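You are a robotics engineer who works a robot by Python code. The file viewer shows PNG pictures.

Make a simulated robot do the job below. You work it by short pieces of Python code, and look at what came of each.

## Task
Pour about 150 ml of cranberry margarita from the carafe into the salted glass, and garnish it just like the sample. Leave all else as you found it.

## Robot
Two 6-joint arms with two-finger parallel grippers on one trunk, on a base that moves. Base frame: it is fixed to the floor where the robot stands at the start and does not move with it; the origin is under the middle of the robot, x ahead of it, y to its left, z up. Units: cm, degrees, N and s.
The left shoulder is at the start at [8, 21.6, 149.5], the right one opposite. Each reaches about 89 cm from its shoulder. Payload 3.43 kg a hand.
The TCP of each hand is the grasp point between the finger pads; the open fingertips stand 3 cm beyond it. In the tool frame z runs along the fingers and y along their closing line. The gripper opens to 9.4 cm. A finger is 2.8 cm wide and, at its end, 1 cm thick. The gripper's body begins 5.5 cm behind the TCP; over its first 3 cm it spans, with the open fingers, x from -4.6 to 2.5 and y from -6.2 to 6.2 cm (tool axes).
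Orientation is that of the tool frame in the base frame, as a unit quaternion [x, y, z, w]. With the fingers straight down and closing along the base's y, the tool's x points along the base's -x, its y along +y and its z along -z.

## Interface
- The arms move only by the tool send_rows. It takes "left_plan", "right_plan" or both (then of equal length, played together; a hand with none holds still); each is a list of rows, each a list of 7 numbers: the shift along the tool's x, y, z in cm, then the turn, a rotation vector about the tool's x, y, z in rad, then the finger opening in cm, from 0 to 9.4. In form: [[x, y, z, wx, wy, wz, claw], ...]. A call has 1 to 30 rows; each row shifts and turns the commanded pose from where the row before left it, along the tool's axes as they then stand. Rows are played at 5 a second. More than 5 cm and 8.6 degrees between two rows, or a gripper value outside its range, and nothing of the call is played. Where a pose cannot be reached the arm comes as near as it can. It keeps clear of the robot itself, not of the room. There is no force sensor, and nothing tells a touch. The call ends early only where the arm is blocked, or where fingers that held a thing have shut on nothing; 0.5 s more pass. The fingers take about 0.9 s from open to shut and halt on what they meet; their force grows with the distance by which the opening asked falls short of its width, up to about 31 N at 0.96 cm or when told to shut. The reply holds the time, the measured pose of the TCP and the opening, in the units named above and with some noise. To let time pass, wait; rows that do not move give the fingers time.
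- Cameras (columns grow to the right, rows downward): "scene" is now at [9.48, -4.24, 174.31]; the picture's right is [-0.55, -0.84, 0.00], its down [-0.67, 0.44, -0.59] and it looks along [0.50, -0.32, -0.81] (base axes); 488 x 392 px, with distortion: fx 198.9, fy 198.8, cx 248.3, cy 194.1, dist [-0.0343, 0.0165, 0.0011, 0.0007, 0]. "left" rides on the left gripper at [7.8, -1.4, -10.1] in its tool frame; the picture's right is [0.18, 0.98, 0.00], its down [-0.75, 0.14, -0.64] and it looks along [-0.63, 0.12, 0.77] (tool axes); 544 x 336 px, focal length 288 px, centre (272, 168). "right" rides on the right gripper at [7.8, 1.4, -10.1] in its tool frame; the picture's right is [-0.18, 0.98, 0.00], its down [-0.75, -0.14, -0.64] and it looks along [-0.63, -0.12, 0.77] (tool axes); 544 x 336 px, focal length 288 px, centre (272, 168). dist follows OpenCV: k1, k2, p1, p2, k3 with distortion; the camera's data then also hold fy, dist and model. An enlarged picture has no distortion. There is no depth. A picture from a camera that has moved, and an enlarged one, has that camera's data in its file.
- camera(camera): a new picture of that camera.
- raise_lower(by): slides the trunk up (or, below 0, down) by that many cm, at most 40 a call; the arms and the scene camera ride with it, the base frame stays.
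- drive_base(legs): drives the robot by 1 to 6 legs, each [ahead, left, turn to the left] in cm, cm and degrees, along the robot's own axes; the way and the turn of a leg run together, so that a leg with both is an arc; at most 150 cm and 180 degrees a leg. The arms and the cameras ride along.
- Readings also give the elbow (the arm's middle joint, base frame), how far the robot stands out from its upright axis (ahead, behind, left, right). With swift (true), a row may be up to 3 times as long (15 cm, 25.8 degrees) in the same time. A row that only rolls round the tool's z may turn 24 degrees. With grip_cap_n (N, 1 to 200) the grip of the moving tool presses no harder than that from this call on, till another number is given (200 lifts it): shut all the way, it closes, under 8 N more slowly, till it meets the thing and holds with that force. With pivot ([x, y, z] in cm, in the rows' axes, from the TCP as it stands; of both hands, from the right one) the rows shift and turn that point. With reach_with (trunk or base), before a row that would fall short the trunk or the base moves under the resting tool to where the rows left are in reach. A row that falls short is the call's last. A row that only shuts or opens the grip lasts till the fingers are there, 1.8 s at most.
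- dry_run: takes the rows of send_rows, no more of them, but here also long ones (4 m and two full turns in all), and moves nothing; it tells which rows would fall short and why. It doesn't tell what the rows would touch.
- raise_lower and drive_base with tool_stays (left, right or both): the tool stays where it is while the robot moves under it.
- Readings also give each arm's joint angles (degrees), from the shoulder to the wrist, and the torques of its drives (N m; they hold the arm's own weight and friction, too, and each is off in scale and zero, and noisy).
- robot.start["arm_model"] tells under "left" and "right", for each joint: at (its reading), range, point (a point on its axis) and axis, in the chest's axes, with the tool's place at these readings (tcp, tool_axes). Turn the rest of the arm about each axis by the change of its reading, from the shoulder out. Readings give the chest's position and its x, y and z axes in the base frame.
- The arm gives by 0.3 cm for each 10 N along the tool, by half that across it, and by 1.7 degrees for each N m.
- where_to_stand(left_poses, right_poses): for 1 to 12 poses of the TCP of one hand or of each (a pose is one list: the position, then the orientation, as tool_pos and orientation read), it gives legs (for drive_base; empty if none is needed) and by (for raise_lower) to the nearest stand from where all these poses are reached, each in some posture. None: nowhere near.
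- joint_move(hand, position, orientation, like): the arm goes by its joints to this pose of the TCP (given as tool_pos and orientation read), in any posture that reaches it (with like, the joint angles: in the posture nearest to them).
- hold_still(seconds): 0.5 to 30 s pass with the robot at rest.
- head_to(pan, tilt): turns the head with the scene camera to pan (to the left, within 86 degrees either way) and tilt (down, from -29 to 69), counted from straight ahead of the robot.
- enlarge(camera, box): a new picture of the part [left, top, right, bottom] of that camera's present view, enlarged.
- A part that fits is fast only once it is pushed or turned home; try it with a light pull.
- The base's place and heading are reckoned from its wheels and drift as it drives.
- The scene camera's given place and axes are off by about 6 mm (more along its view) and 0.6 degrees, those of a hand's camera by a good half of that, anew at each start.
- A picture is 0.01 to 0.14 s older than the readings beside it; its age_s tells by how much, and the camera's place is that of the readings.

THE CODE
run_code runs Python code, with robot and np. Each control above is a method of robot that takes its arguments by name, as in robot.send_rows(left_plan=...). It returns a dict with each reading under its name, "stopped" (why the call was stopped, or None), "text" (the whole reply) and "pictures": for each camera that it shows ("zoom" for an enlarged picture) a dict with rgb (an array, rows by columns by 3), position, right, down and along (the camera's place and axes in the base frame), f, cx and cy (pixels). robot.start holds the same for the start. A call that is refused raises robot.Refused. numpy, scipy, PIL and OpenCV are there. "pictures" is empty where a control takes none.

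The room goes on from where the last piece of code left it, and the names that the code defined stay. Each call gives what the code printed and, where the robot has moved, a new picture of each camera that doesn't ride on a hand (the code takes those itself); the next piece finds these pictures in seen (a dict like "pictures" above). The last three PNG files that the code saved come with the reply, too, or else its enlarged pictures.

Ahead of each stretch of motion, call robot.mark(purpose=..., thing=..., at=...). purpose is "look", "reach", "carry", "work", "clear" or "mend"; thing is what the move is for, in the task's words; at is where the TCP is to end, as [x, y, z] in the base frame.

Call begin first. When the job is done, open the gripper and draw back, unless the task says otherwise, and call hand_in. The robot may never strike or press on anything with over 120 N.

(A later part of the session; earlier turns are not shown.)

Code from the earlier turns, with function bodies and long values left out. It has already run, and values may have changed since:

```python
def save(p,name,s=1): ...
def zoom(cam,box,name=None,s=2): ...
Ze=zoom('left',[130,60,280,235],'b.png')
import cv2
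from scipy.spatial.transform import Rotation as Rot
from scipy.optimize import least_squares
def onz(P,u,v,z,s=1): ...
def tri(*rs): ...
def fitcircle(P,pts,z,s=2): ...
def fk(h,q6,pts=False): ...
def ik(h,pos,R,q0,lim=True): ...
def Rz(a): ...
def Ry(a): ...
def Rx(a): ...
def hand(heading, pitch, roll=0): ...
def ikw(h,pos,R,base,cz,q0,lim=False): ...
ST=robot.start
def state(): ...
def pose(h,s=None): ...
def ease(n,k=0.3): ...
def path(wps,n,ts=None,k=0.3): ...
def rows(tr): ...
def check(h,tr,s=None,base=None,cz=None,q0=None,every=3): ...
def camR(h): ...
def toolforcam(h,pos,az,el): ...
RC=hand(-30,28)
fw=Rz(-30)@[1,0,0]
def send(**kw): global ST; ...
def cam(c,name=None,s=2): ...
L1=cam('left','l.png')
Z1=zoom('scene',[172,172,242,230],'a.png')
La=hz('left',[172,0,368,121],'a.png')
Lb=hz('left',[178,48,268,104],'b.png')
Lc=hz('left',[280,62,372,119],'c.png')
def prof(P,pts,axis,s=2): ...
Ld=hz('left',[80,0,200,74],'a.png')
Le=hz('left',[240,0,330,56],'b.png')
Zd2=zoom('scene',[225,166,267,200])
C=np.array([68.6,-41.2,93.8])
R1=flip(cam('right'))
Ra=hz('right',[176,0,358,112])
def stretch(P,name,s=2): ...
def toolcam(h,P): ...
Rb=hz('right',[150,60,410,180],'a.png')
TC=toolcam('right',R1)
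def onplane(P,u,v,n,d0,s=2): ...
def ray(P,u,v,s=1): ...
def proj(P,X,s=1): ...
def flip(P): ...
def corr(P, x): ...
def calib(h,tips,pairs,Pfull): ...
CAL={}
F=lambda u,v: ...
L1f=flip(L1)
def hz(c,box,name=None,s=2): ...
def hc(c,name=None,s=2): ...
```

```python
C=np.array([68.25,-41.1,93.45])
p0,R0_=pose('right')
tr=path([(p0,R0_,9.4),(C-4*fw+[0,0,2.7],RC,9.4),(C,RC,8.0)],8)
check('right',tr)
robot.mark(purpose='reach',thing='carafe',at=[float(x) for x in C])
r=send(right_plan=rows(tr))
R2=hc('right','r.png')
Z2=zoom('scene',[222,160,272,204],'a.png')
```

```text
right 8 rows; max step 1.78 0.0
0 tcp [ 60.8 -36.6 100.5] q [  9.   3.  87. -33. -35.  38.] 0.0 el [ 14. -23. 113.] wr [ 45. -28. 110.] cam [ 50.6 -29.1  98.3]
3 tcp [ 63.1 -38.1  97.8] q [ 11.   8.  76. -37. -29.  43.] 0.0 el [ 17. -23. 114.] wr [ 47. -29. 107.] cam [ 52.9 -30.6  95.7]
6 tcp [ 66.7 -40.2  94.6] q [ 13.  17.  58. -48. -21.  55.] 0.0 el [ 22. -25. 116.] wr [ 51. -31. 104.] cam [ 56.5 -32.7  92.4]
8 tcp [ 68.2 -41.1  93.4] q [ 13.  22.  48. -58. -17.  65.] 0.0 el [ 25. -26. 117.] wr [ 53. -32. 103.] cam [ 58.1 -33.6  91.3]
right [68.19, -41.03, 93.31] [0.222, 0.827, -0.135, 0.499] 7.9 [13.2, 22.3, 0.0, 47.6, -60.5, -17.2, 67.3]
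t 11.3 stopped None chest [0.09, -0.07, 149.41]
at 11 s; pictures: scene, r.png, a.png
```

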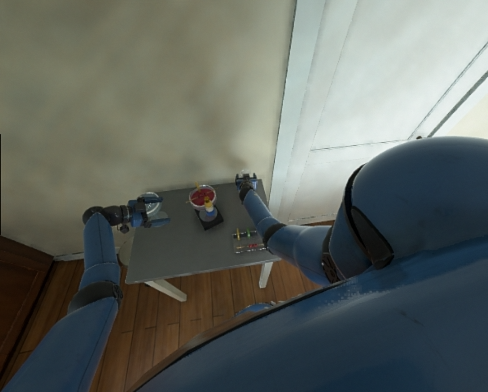

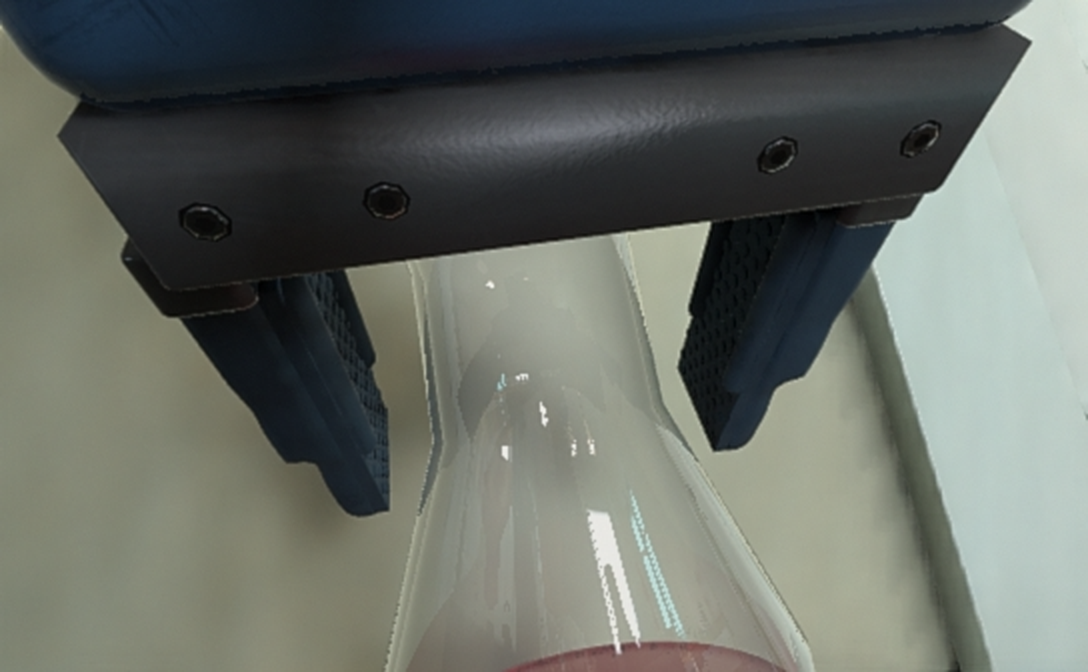

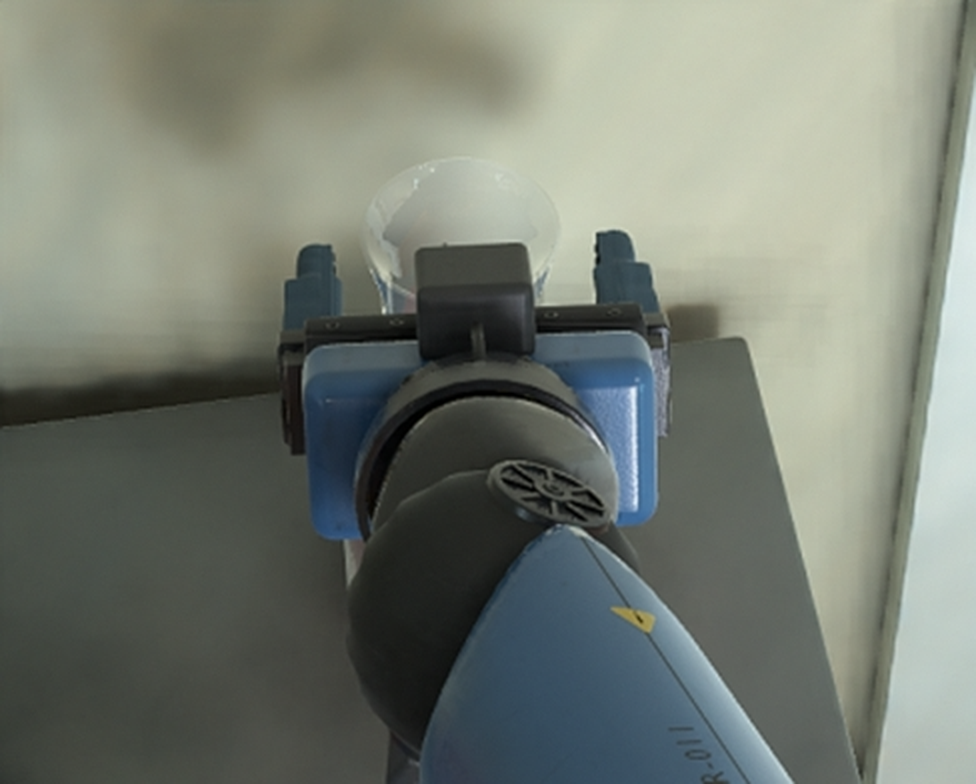

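```python
p,R_=pose('right')
print(prof(R2,[(408,262),(412,280),(422,360),(432,440),(420,510),(386,665),(626,236),(644,320),(664,405),(697,455),(808,642)],p[:2]))
print(R2['position'])
o,d=ray(R2,660,642,2)
for t in np.arange(8,11,0.5): X=o+t*d;print(np.linalg.norm(X[:2]-p[:2]).round(2),X[2].round(2))
Rc=hz('right',[120,0,370,154],'a.png')
print(ST['right_joint torques'])
```

```text
[[ 2.62 95.79]
 [ 2.59 95.38]
 [ 2.59 93.66]
 [ 2.59 92.02]
 [ 2.98 90.74]
 [ 3.87 88.29]
 [-2.14 95.61]
 [-2.16 93.73]
 [-2.2  91.94]
 [-2.63 90.87]
 [-3.81 87.5 ]]
[ 58.53 -33.72  91.37]
4.6 88.96
4.14 88.81
3.69 88.66
3.24 88.51
2.8 88.35
2.38 88.2
[-0.27, 15.77, -0.63, 6.85, -0.22, 0.37, -0.06]
at 11 s; pictures: a.png
```

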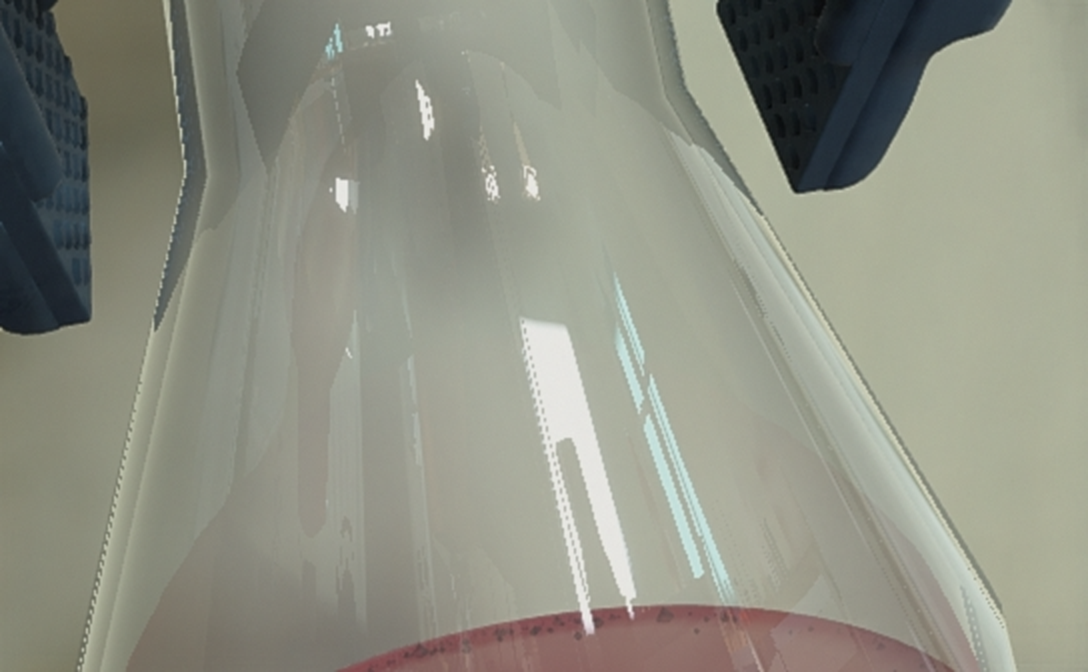

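```python
def rel(h,dw,claw,R_=None):
    R_=pose(h)[1] if R_ is None else R_
    return [*map(float,R_.T@np.array(dw,float)),0,0,0,claw]
lf=Rz(-30)@[0,1,0]
r=send(right_plan=[rel('right',0.4*fw+0.15*lf+[0,0,0.3],7.0),[0,0,0,0,0,0,0]])
CG=pose('right')
R3=hc('right','r.png')
print(prof(R3,[(420,510),(386,665),(697,455),(808,642)],CG[0][:2]))
```

```text
right [68.75, -41.19, 93.64] [0.221, 0.827, -0.136, 0.499] 5.21 [13.2, 23.1, 0.0, 46.9, -60.5, -17.3, 67.1]
t 12.6 stopped None chest [0.07, -0.04, 149.42]
[[ 3.11 91.04]
 [ 4.   88.55]
 [-2.57 91.18]
 [-3.77 87.76]]
at 13 s; pictures: scene, r.png
```

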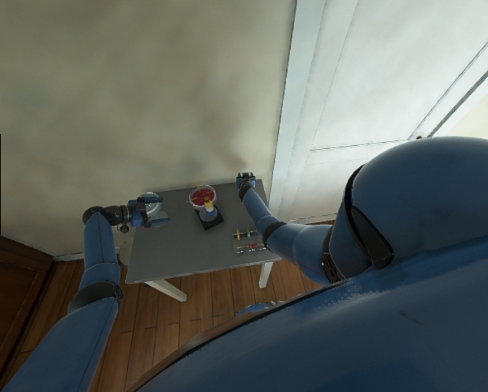

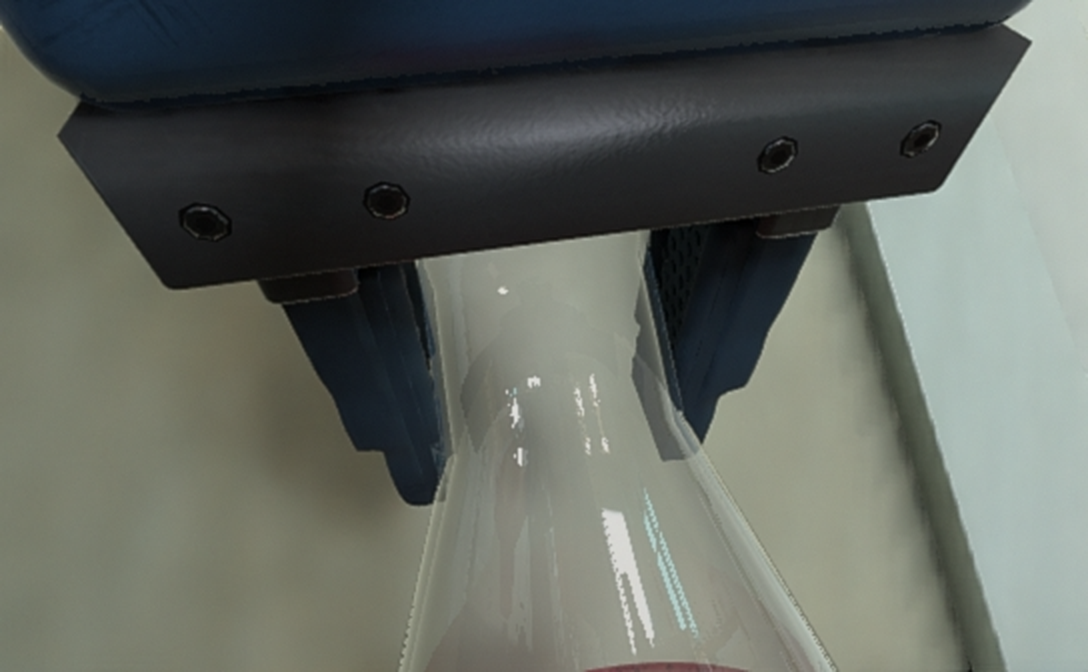

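```python
p0,R0_=pose('right')
up=np.array([65.2,-33.3,121])
tr=path([(p0,R0_,0),(p0+[-0.2,0.3,9],hand(-27,28),0),(up,hand(-8,28),0)],14)
check('right',tr)
robot.mark(purpose='carry',thing='carafe',at=[79.0,-10.0,121.0])
r=send(right_plan=rows(tr));print(ST['right_joint torques'])
R4=hc('right','r.png')
L2=hc('left','l.png')
Z3=zoom('scene',[195,120,265,190],'a.png')
```

```text
right 14 rows; max step 2.8 2.4
0 tcp [ 68.8 -41.2  93.6] q [ 13.  23.  47. -61. -17.  68.] 0.0 el [ 25. -26. 118.] wr [ 53. -32. 103.] cam [ 58.6 -33.7  91.4]
3 tcp [ 68.7 -41.2  98.2] q [ 14.  19.  62. -35. -24.  39.] 0.0 el [ 23. -25. 116.] wr [ 53. -32. 108.] cam [ 58.3 -33.9  96. ]
6 tcp [ 68.2 -40.2 106.4] q [ 15.  15.  82. -13. -37.  15.] 0.0 el [ 21. -25. 115.] wr [ 52. -33. 116.] cam [ 57.3 -33.9 104.2]
9 tcp [ 67.  -37.5 113.5] q [ 15.  14.  98.  -2. -49.   2.] 0.0 el [ 20. -25. 115.] wr [ 50. -32. 123.] cam [ 55.4 -32.6 111.3]
12 tcp [ 65.6 -34.2 119.5] q [ 14.  14. 109.   4. -61.  -4.] 0.0 el [ 20. -24. 115.] wr [ 48. -31. 129.] cam [ 53.4 -30.7 117.3]
14 tcp [ 65.2 -33.3 121. ] q [ 13.  14. 112.   5. -64.  -5.] 0.0 el [ 20. -24. 115.] wr [ 47. -31. 131.] cam [ 52.9 -30.2 118.9]
right [65.2, -33.39, 121.02] [0.059, 0.855, -0.035, 0.514] 5.21 [13.4, 13.9, 0.0, 111.8, 5.3, -63.9, -4.9]
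t 15.7 stopped None chest [0.18, -0.1, 149.55]
[0.06, 16.08, -0.66, 8.57, 0.25, 1.97, -0.08]
at 16 s; pictures: scene, r.png, l.png, a.png
```

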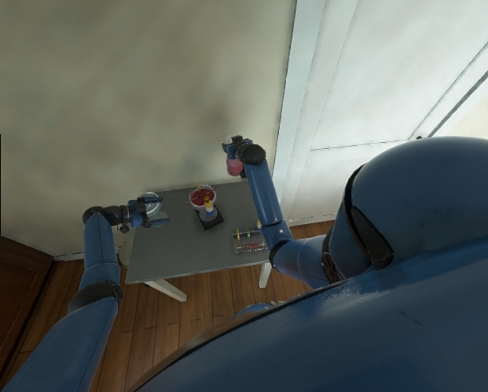

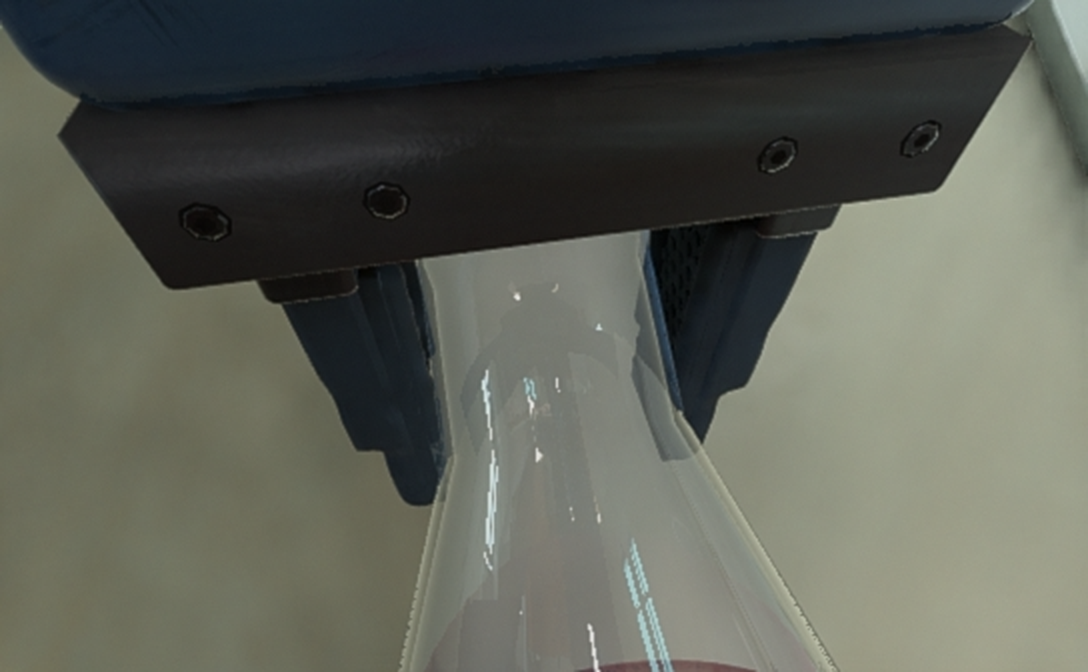

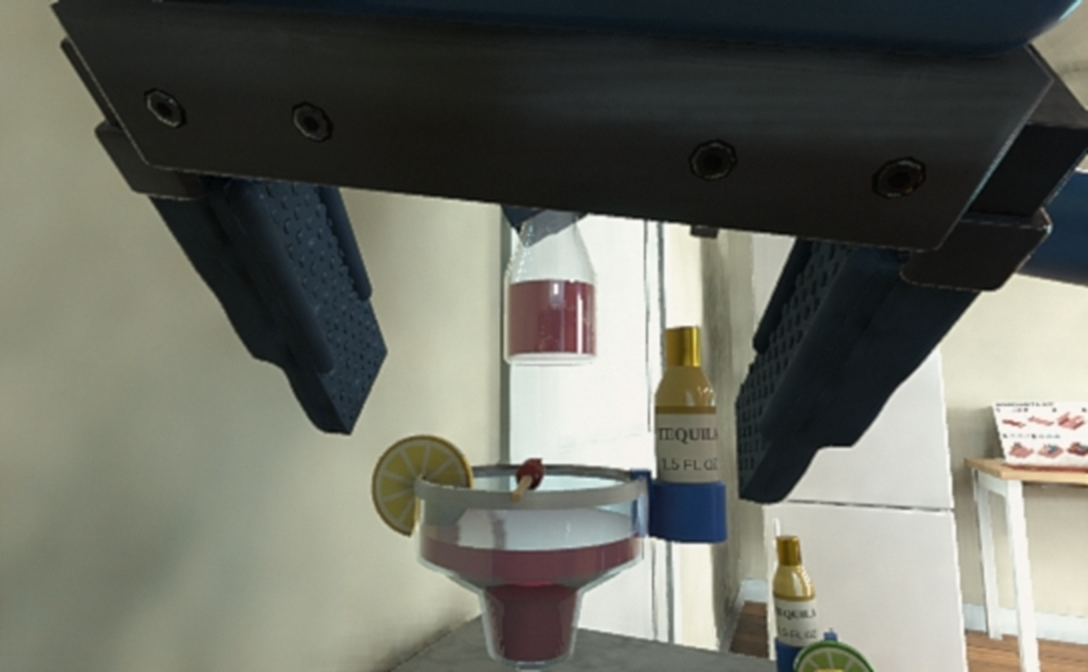

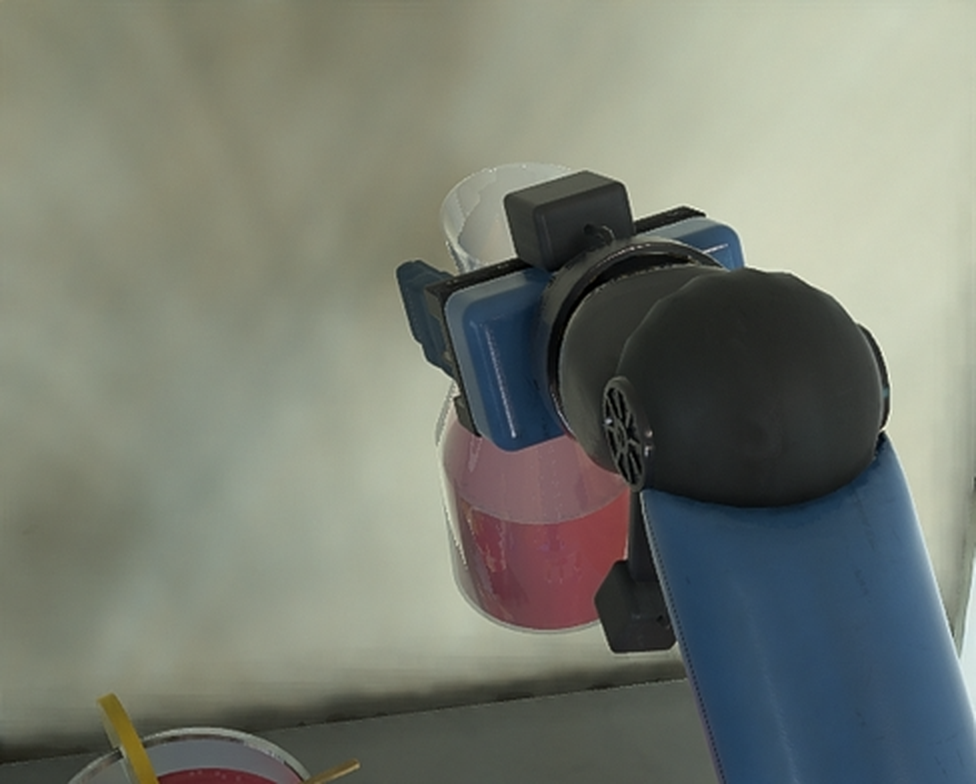

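```python
def hzc(c,u,v,w,name=None):  # centre (u,v) in the flipped 2x picture, width w in its pixels
    cx,cy=544-u/2,336-v/2;w=w/2;h=w*336/544
    cx=np.clip(cx,w/2,544-w/2);cy=np.clip(cy,h/2,336-h/2)
    return hz(c,[cx-w/2,cy-h/2,cx+w/2,cy+h/2],name)
Lf=hzc('left',551,288,280,'a.png')
Lg=hzc('left',1040,435,180,'b.png')
Za3=zoom('scene',[229,216,275,253],'c.png')
PU=pose('right')
```

```text
at 16 s; pictures: a.png, b.png, c.png
```

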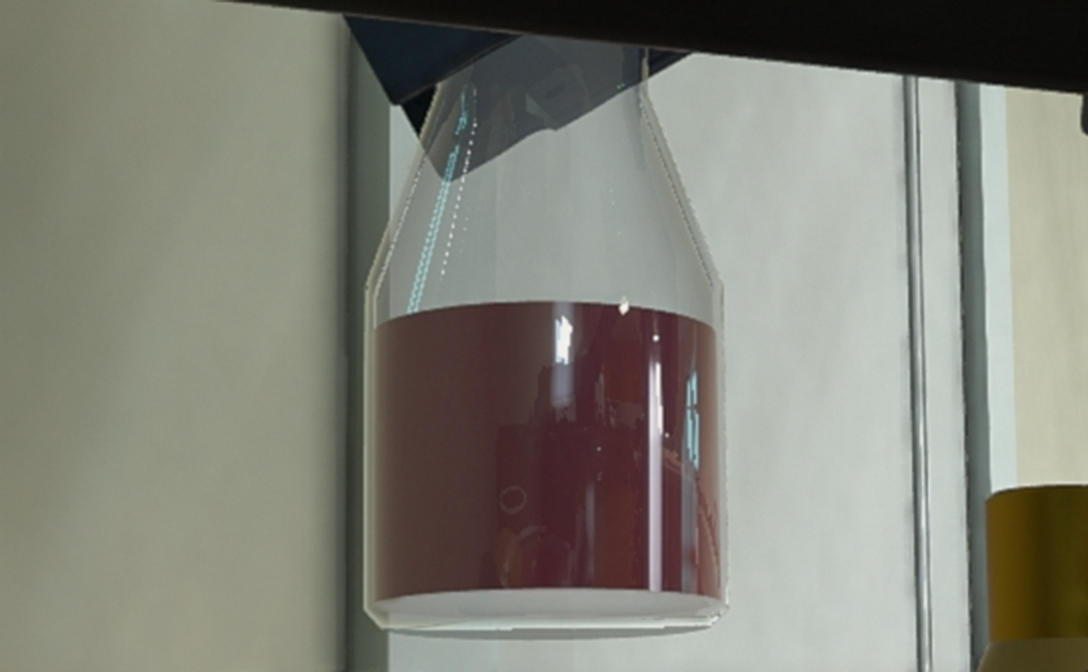

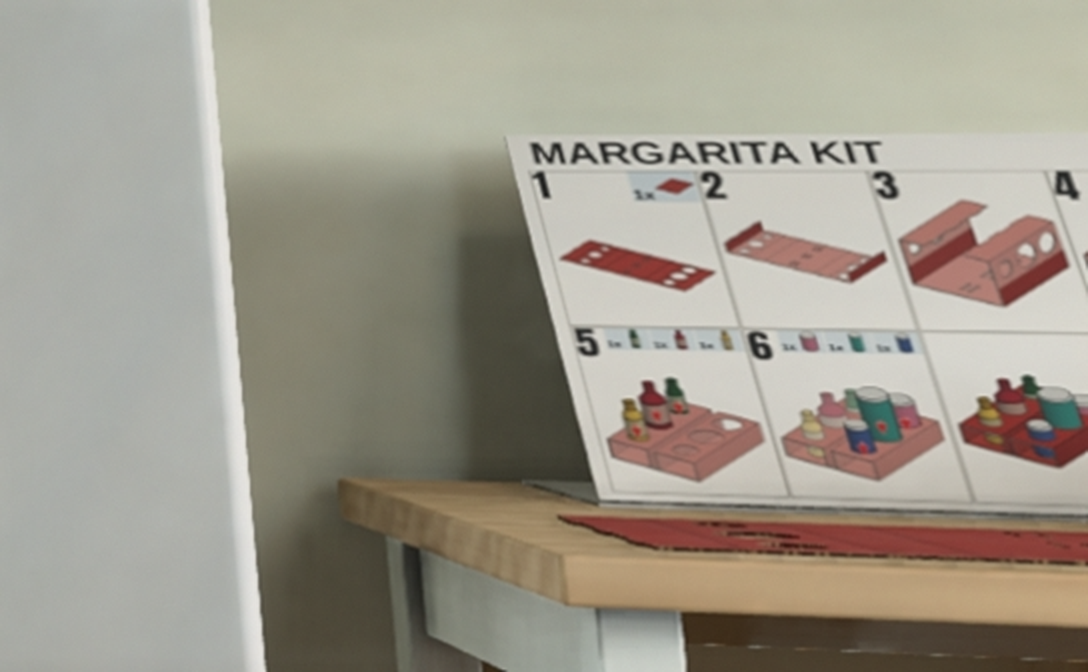

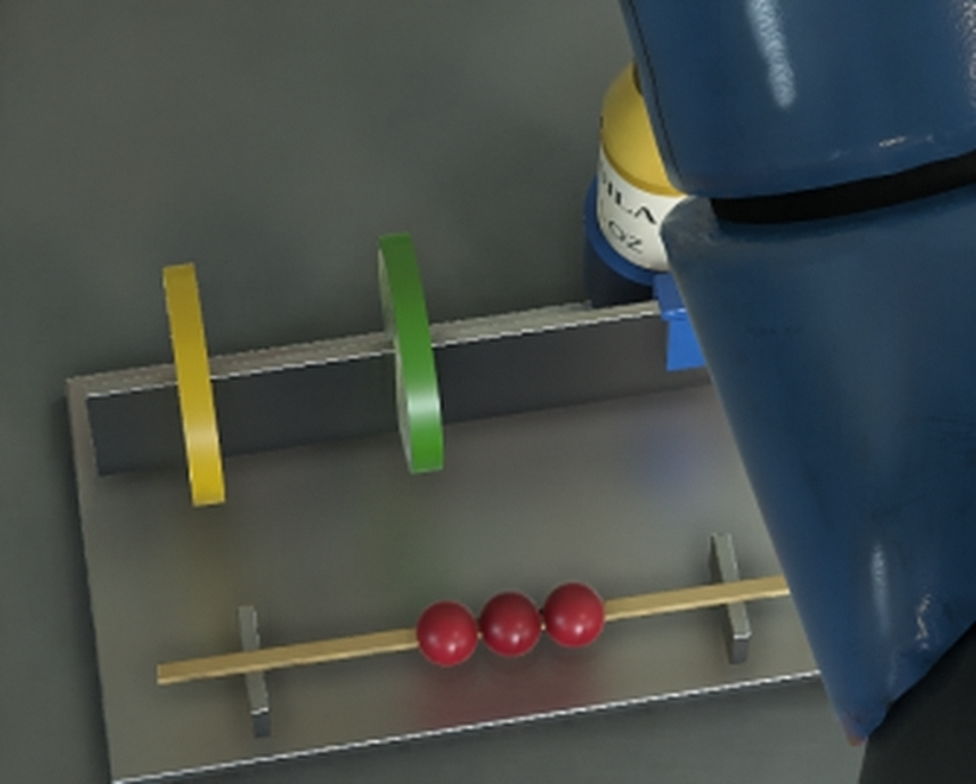

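```python
p=PU[0]
pts=[(364,290),(364,610),(722,288),(730,610),(438,88),(648,88),(648,55),(375,328),(376,600),(715,330),(720,600),(385,631),(712,629)]
pr=prof(Lf,pts,p[:2]);print(np.c_[pts,pr[:,0],pr[:,1]-p[2]])
def nearz(P,u,v,axis,r,far=False,s=2):
    o,d=ray(P,u,v,s);a=d[:2]@d[:2];b=2*(o[:2]-axis)@d[:2];c=((o[:2]-axis)**2).sum()-r*r
    t=(-b+(1 if far else -1)*np.sqrt(b*b-4*a*c))/(2*a);return (o+t*d)[2]
print('level',nearz(Lf,546,301.5,p[:2],3.88)-p[2],'liq bottom',nearz(Lf,546,588,p[:2],3.88)-p[2],'bottom',nearz(Lf,546,639,p[:2],3.7,True)-p[2])
print(proj(Lf,[p+PU[1]@[1.4,sy*2.6,3] for sy in (1,-1)],2))
```

```text
[[364.   290.     3.05  -6.29]
 [364.   610.     2.99 -13.41]
 [722.   288.    -4.89  -6.3 ]
 [730.   610.    -4.99 -13.43]
 [438.    88.     1.43  -1.62]
 [648.    88.    -3.29  -1.67]
 [648.    55.    -3.3   -0.91]
 [375.   328.     2.8   -7.15]
 [376.   600.     2.73 -13.19]
 [715.   330.    -4.73  -7.24]
 [720.   600.    -4.78 -13.21]
 [385.   631.     2.53 -13.86]
 [712.   629.    -4.6  -13.83]]
level -7.339954695592226 liq bottom -13.246826260630243 bottom -13.784517346933228
[[391.46 101.31]
 [434.48 167.89]]
at 16 s; pictures: none, as the robot has not moved
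```

```python
Rd=hzc('right',420,360,400,'a.png')
Re=hzc('right',680,330,400,'b.png')
Z4=zoom('scene',[218,128,258,160],'c.png')
p,R_=pose('right')
ax=p[:2]-0.75*(Rz(-8)@[1,0,0])[:2]
print(prof(R4,[(419,262),(424,285),(434,365),(444,455),(398,668),(648,232),(662,320),(682,410),(835,668)],ax)-[0,p[2]])
```

```text
[[ 2.41  2.2 ]
 [ 2.37  1.71]
 [ 2.38  0.08]
 [ 2.41 -1.65]
 [ 3.63 -4.97]
 [-2.32  2.  ]
 [-2.23  0.19]
 [-2.24 -1.57]
 [-3.77 -6.01]]
at 16 s; pictures: a.png, b.png, c.png
```

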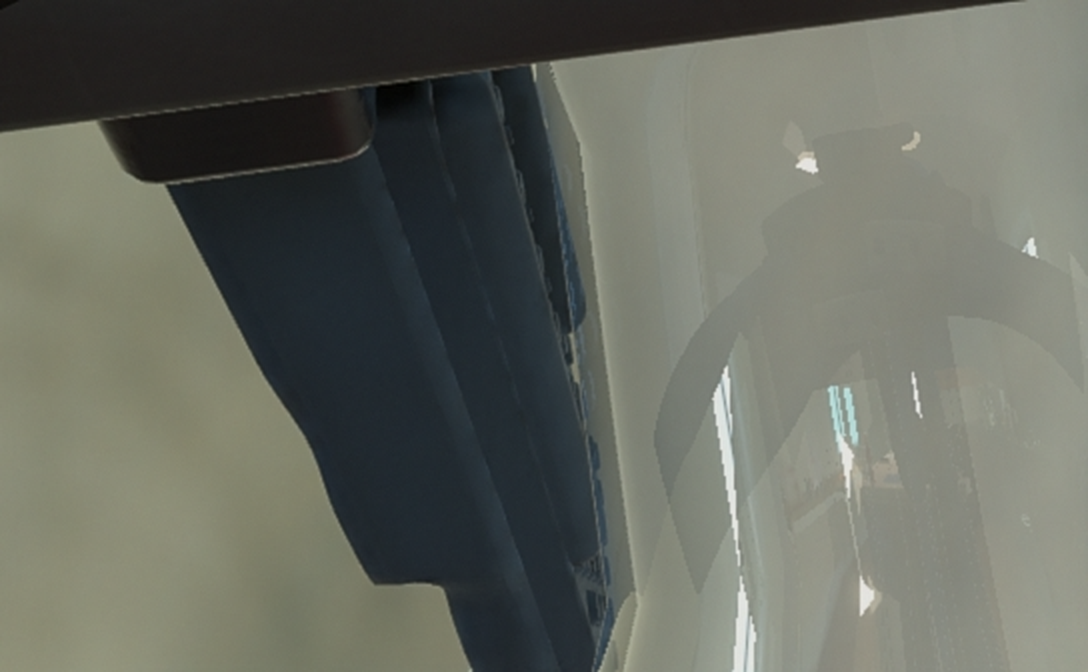

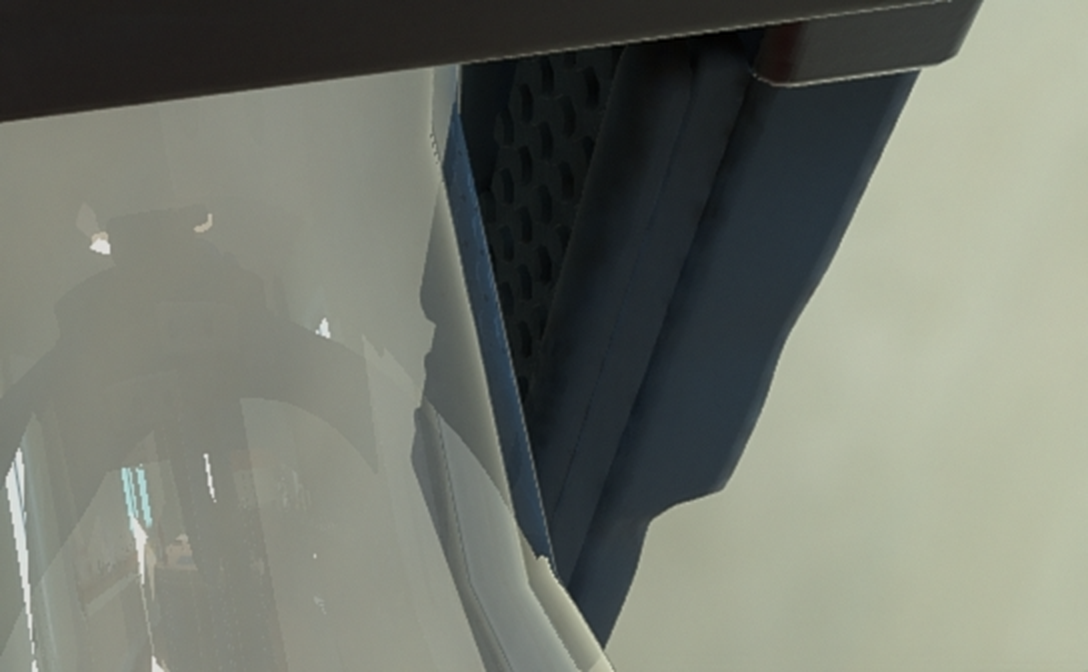

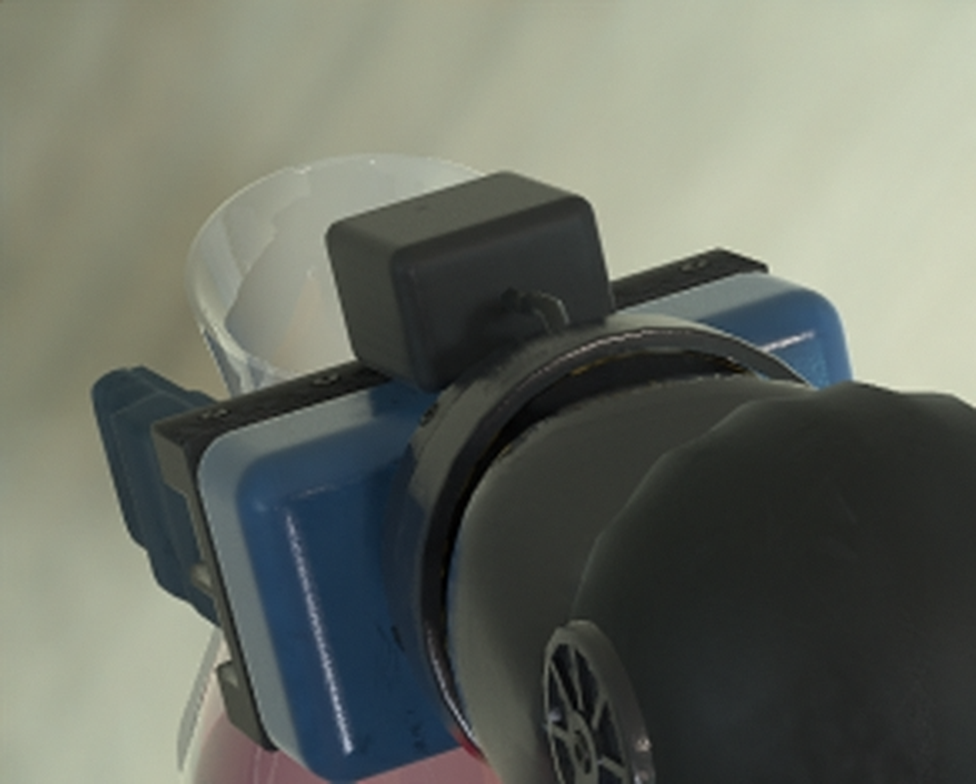

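```python
robot.mark(purpose='carry',thing='carafe',at=[79.0,-10.0,121.0])
r=robot.drive_base(legs=[[13.8,23.3,0]]);ST=r;print(r['text'])
L3=hc('left','l.png')
```

```text
time_s: 17.9
left_tool_pos: [78.63, 26.45, 105.05]
left_orientation: [0.677, 0.562, -0.306, 0.364]
left_gripper_width: 9.38
left_joint angles: [-1.2, 38.5, 0.0, 45.4, 57.2, -85.7, -104.9]
left_joint torques: [0.08, 17.83, -0.26, 6.02, 0.86, -0.05, 0.02]
left_elbow: [47.66, 44.53, 123.53]
right_tool_pos: [78.85, -10.38, 121.0]
right_orientation: [0.061, 0.854, -0.035, 0.515]
right_gripper_width: 5.21
right_joint angles: [13.4, 13.8, 0.0, 111.9, 5.3, -63.9, -4.9]
right_joint torques: [-0.42, 15.75, -0.61, 9.23, 0.3, 1.84, -0.06]
right_elbow: [33.92, -0.98, 114.83]
trunk travel left (down, up): [-82.6, 1.4]
robot x, y, heading: [13.84, 23.82, -0.2]
stands out: [70.9, 40.4, 37.2, 38.0]
chest position: [13.85, 23.1, 149.3]
chest axes: [[1.0, -0.0013, 0.0007], [0.0013, 1.0, 0.0028], [-0.0007, -0.0028, 1.0]]
head pan, tilt: [-33.2, 53.7]
at 18 s; pictures: scene, l.png
```

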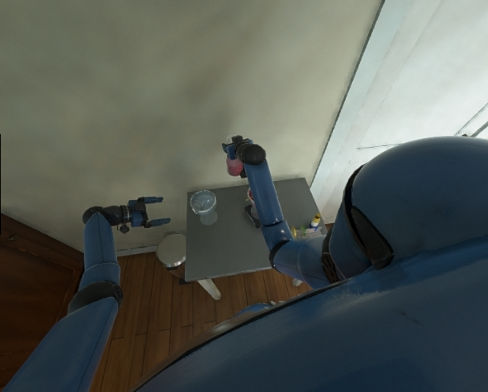

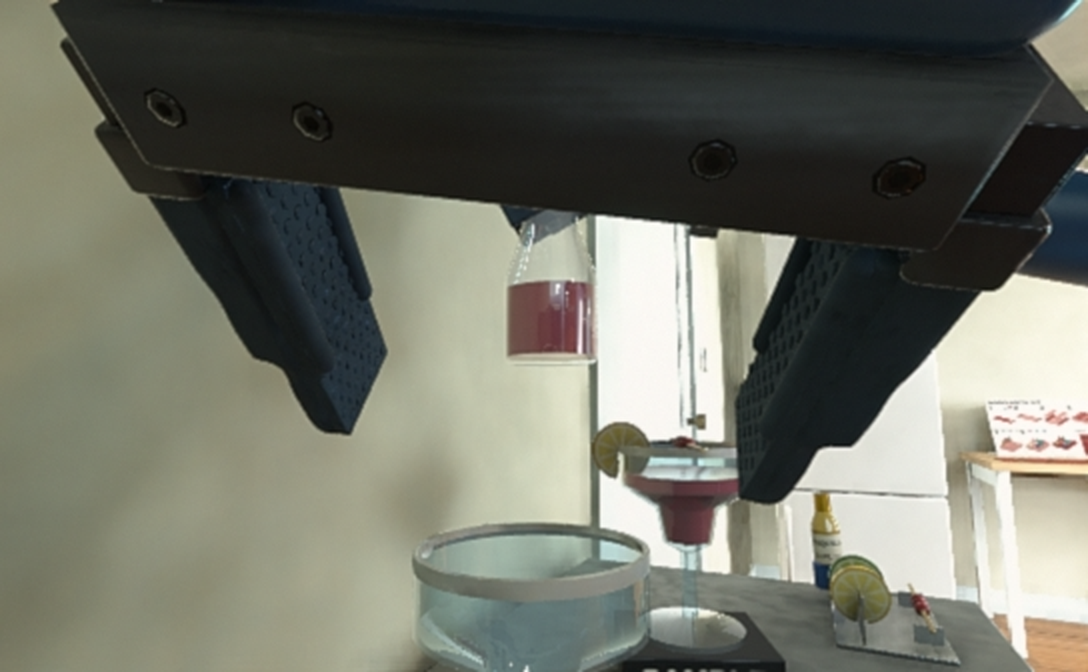

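```python
Lh=hzc('left',531,580,290,'a.png')
Z5=zoom('scene',[180,186,230,226],'b.png')
Li=hzc('left',880,575,300,'c.png')
print(Lh['position'],Z5['position'],Z5['along'],L3['position'])
```

```text
[ 78.61  38.78 104.01] [ 23.33  18.87 174.3 ] [ 0.5  -0.32 -0.81] [ 78.61  38.78 104.01]
at 18 s; pictures: a.png, b.png, c.png
```

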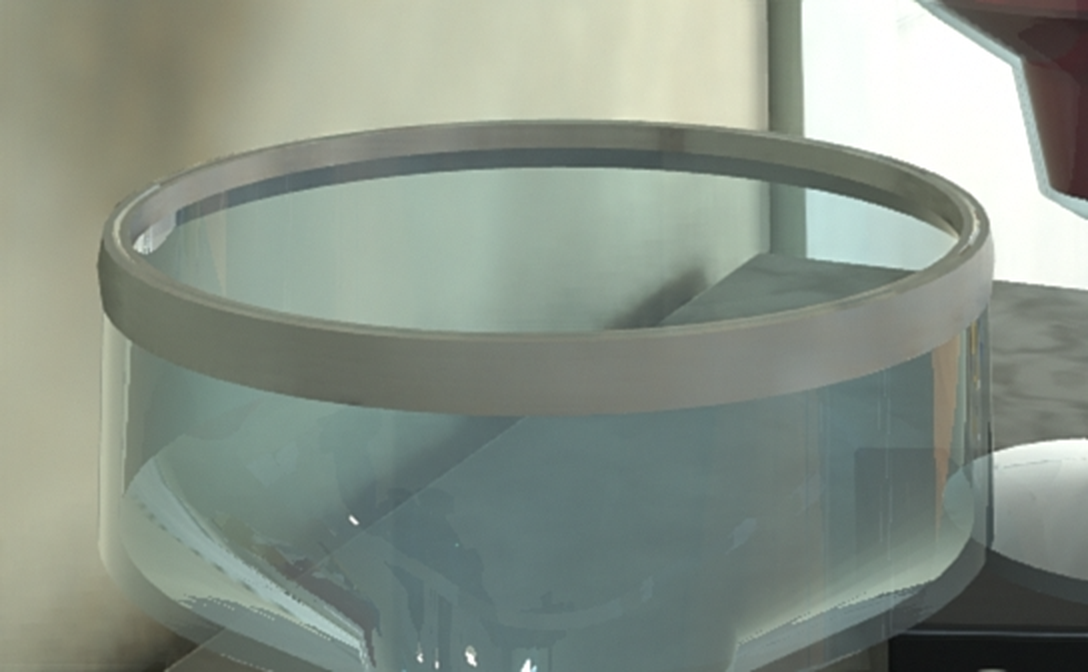

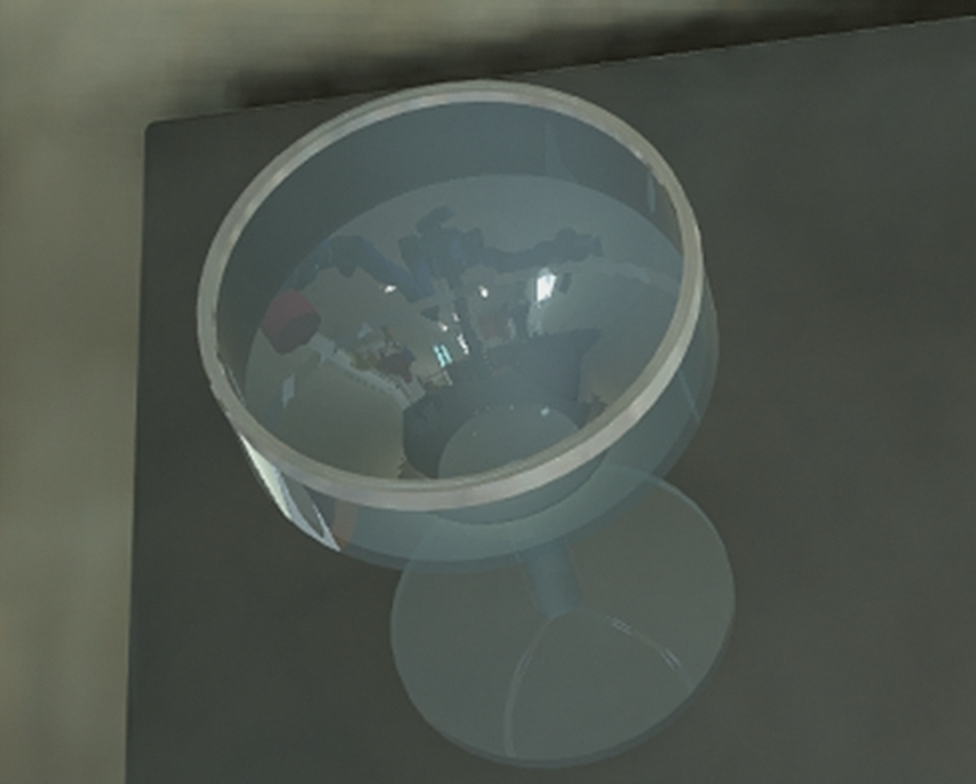

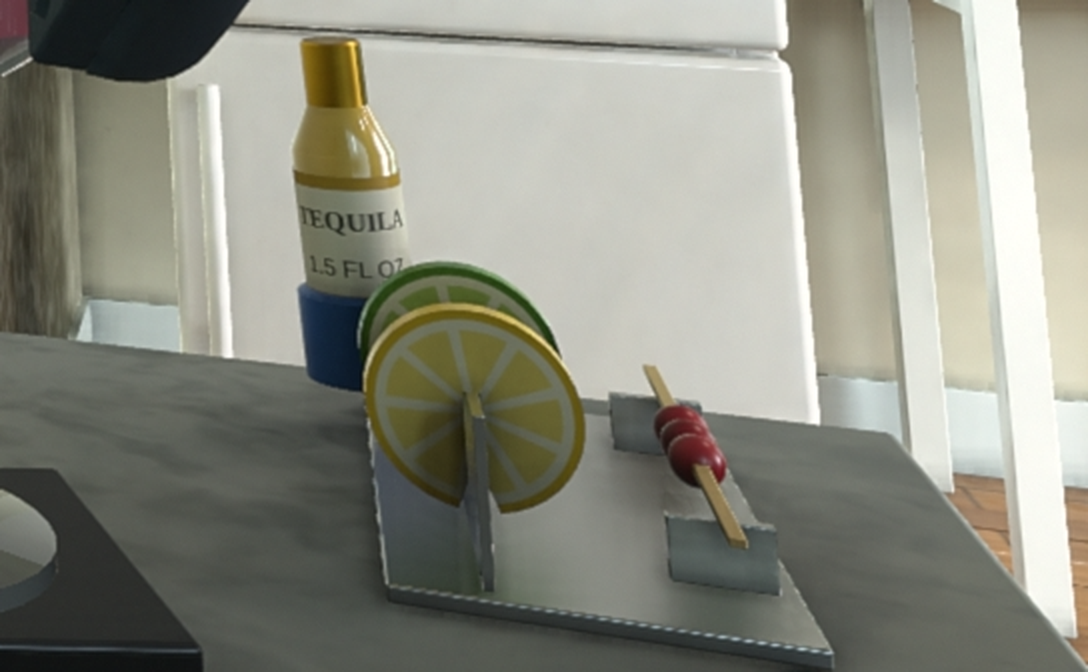

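```python
rimL=[(104,235),(160,183),(300,139),(450,122),(560,119),(700,123),(850,146),(950,187),(989,235),(900,296),(750,327),(545,340),(350,329),(200,298)]
rimS=[(198,310),(215,240),(280,153),(380,95),(480,80),(570,95),(650,150),(692,220),(701,270),(660,370),(560,456),(420,491),(300,470),(225,400)]
for z in (95.5,96,96.5,97,97.5): print(z,fitcircle(Lh,rimL,z),fitcircle(Z5,rimS,z))
for z in (80.3,81,81.5): print('foot',z,fitcircle(Z5,[(391,625),(420,712),(540,762),(650,728),(720,650),(733,590),(700,510),(660,478)],z))
zs=np.array([-13.24,-6.3,-1.63,1.72,3.8]);rs=np.array([3.77,3.77,2.12,2.12,2.62])
def hold(t):
    t=np.radians(t);z=np.linspace(zs[0],zs[-1],2000);r=np.interp(z,zs,rs)
    h=(z*np.cos(t)-r*np.sin(t));k=np.argmax(h);H=h[k];z=z[:k+1];r=r[:k+1]
    d=np.clip((H-z*np.cos(t))/np.sin(t)/r,-1,1)
    A=r*r*(np.pi-np.arccos(d)+d*np.sqrt(1-d*d));return np.trapezoid(A,z)
V0=np.pi*3.77**2*5.92
print(V0,[(t,round(V0-hold(t))) for t in range(60,94,2)])
```

```text
95.5 (array([79.45,  2.75]), np.float64(6.98), 0.081) (array([80.79,  7.62]), np.float64(6.17), 0.056)
96 (array([79.4 ,  4.87]), np.float64(6.57), 0.076) (array([80.43,  7.69]), np.float64(6.13), 0.055)
96.5 (array([79.35,  6.99]), np.float64(6.16), 0.071) (array([80.06,  7.76]), np.float64(6.09), 0.055)
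97 (array([79.3,  9.1]), np.float64(5.75), 0.066) (array([79.7 ,  7.83]), np.float64(6.05), 0.055)
97.5 (array([79.25, 11.22]), np.float64(5.34), 0.062) (array([79.34,  7.9 ]), np.float64(6.01), 0.054)
foot 80.3 (array([80.01,  7.66]), np.float64(4.76), 0.031)
foot 81 (array([79.59,  7.74]), np.float64(4.73), 0.031)
foot 81.5 (array([79.28,  7.8 ]), np.float64(4.7), 0.03)
264.3347619791417 [(60, -179), (62, -166), (64, -151), (66, -132), (68, -109), (70, -81), (72, -49), (74, -16), (76, 19), (78, 48), (80, 76), (82, 103), (84, 130), (86, 155), (88, 179), (90, 201), (92, 215)]
at 18 s; pictures: none, as the robot has not moved
```

```python
from scipy.spatial import cKDTree
G=np.array([79.35,7.6,96.55])
def rev(c,zr,n=36,dz=0.5):
    z=np.arange(zr[0][0],zr[-1][0]+1e-6,dz);z=np.r_[z,zr[-1][0]];r=np.interp(z,*zip(*zr));a=np.linspace(0,2*np.pi,n,endpoint=False)
    return np.array([[c[0]+ri*np.cos(t),c[1]+ri*np.sin(t),zi] for zi,ri in zip(z,r) for t in a])
def box(lo,hi,d=0.6):
    return np.array(np.meshgrid(*[np.linspace(a,b,int((b-a)/d)+2) for a,b in zip(lo,hi)])).reshape(3,-1).T
def glassc(c,z): return rev(c,[(z-9.2,2.2),(z-6.1,2.8),(z-3.9,6),(z,6.2)],72)
def wheelc(c,hd): return np.array([np.array(c)+Rz(hd)@[r*np.cos(t),0,r*np.sin(t)] for t in np.linspace(0,6.28,36) for r in (1,2,2.6)])
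def bottlec(c,top): return rev(c,[(top-10.8,1.85),(top-8,1.85),(top-4.2,1.55),(top-2,.9),(top,.9)])
OBS={'glass':glassc(G,G[2]),'sample':np.vstack([glassc((65.7,-15.85),100.4),wheelc((71.4,-16.1,99.9),-3),bottlec((57.4,-15.4),108.3),np.linspace([66.2,-7.8,100.6],[65.3,-23.8,100.6],30)]),
 'rackbottle':bottlec((44.6,-34.2),93.2)}
def handc(w):
    return np.vstack([box((-1.4,w/2,-5.3),(1.4,w/2+1.9,1)),box((-1.4,-w/2-1.9,-5.3),(1.4,-w/2,1)),box((-1.4,w/2,1),(1.4,w/2+1,3)),box((-1.4,-w/2-1,1),(1.4,-w/2,3)),
      box((-2.5,-max(4.85,w/2+1.5),-12),(2.5,max(4.85,w/2+1.5),-5.2)),box((-4.6,-1.8,-9.5),(-2.5,1.8,-5.5)),box((6,-0.8,-13.5),(10.5,3.6,-8.8)),box((2.5,0,-14),(7,2,-11)),rev((0,0),[(-24.5,3),(-22,4.3),(-18,4.3),(-12,3.5)],18,1)])
def clear(tr,extra=None,obs=None,w=None):
    out={}
    for n,O in (obs or OBS).items():
        T_=cKDTree(O);best=(99,0)
        for i,(p_,R_,c) in enumerate(tr):
            H=handc(c if w is None else w)
            if extra is not None: H=np.vstack([H,extra])
            d=T_.query(H@R_.T+p_)[0].min()
            if d<best[0]: best=(round(float(d),1),i)
        out[n]=best
    print(out)
H28=hand(0,28)
carc=rev((-0.8,0),[(-13.8,4),(-6.3,4),(-1.63,2.6),(1.72,2.6),(3.8,2.95)])@H28
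LIP=H28.T@np.array([-0.8,2.75,3.8])
def pourpose(t,ly=-1.5,z=102.9,hd=5):
    R=Rz(hd)@Rx(-t)@H28;p=G+Rz(hd)@[0,ly,0]-R@LIP;p[2]=z;return (p,R,0)
p0,R0_=pose('right')
tr=path([(p0,R0_,0),pourpose(24,-7,115,0),pourpose(62,-1.9,105.2)],16)
check('right',tr);clear(tr,carc,w=5.2);clear([pourpose(t) for t in (73,76,80,85,90)],carc,w=5.2)
```

```text
right 16 rows; max step 1.71 5.4
0 tcp [ 78.8 -10.4 121. ] q [ 13.  14. 112.   5. -64.  -5.] 0.0 el [ 34.  -1. 115.] wr [ 61.  -8. 131.] cam [ 66.6  -7.2 118.8]
3 tcp [ 79.2  -8.5 119.6] q [ 10.  13. 111.   1. -61.  -8.] 0.0 el [ 33.  -0. 115.] wr [ 61.  -6. 129.] cam [ 66.9  -6.  117.2]
6 tcp [ 79.9  -4.7 116.4] q [  4.  10. 106.  -9. -53. -13.] 0.0 el [ 32.   1. 114.] wr [ 62.  -1. 125.] cam [ 67.4  -3.7 113.8]
9 tcp [ 80.4  -1.8 112.6] q [ -2.   9. 100. -23. -44. -13.] 0.0 el [ 31.   2. 114.] wr [ 62.   3. 121.] cam [ 67.8  -2.2 110. ]
12 tcp [ 80.6   0.  108.5] q [ -7.   8.  90. -45. -35.  -6.] 0.0 el [ 30.   3. 114.] wr [ 62.   6. 115.] cam [ 68.1  -1.4 106. ]
15 tcp [ 80.7   1.1 105.4] q [ -9.   8.  81. -65. -31.   5.] 0.0 el [ 31.   3. 114.] wr [ 62.   8. 110.] cam [ 68.3  -1.2 103.2]
16 tcp [ 80.7   1.1 105.2] q [ -9.   8.  80. -67. -31.   6.] 0.0 el [ 31.   3. 114.] wr [ 62.   8. 110.] cam [ 68.3  -1.2 103. ]
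{'glass': (3.9, 16), 'sample': (4.5, 16), 'rackbottle': (37.5, 16)}
{'glass': (1.5, 4), 'sample': (4.2, 0), 'rackbottle': (37.2, 4)}
at 18 s; pictures: none, as the robot has not moved
```

```python
robot.mark(purpose='work',thing='carafe',at=[float(x) for x in pourpose(85)[0]])
r=send(right_plan=rows(tr));print(ST['right_joint torques']);CMD=tr[-1]
R5=hc('right','r.png');L4=hzc('left',545,510,520,'l.png');Z6=zoom('scene',[175,160,265,232],'a.png')
def tilt():
    p,R=pose('right');a=R@H28.T@[0,0,1];return np.degrees(np.arccos(a[2])).round(2),p+R@LIP
print(tilt(),proj(L4,tilt()[1],2))
```

```text
right [80.93, 1.42, 105.24] [-0.297, 0.724, -0.419, 0.46] 5.21 [-9.0, 8.3, 0.0, 80.6, -66.1, -31.1, 5.1]
t 21.6 stopped None chest [14.13, 23.57, 149.42]
[-0.6, 14.46, -0.66, 9.56, -1.45, 0.57, -0.33]
(np.float64(61.69), array([ 79.72,   5.98, 104.62])) [[503.57  89.24]]
at 22 s; pictures: scene, r.png, l.png, a.png
```

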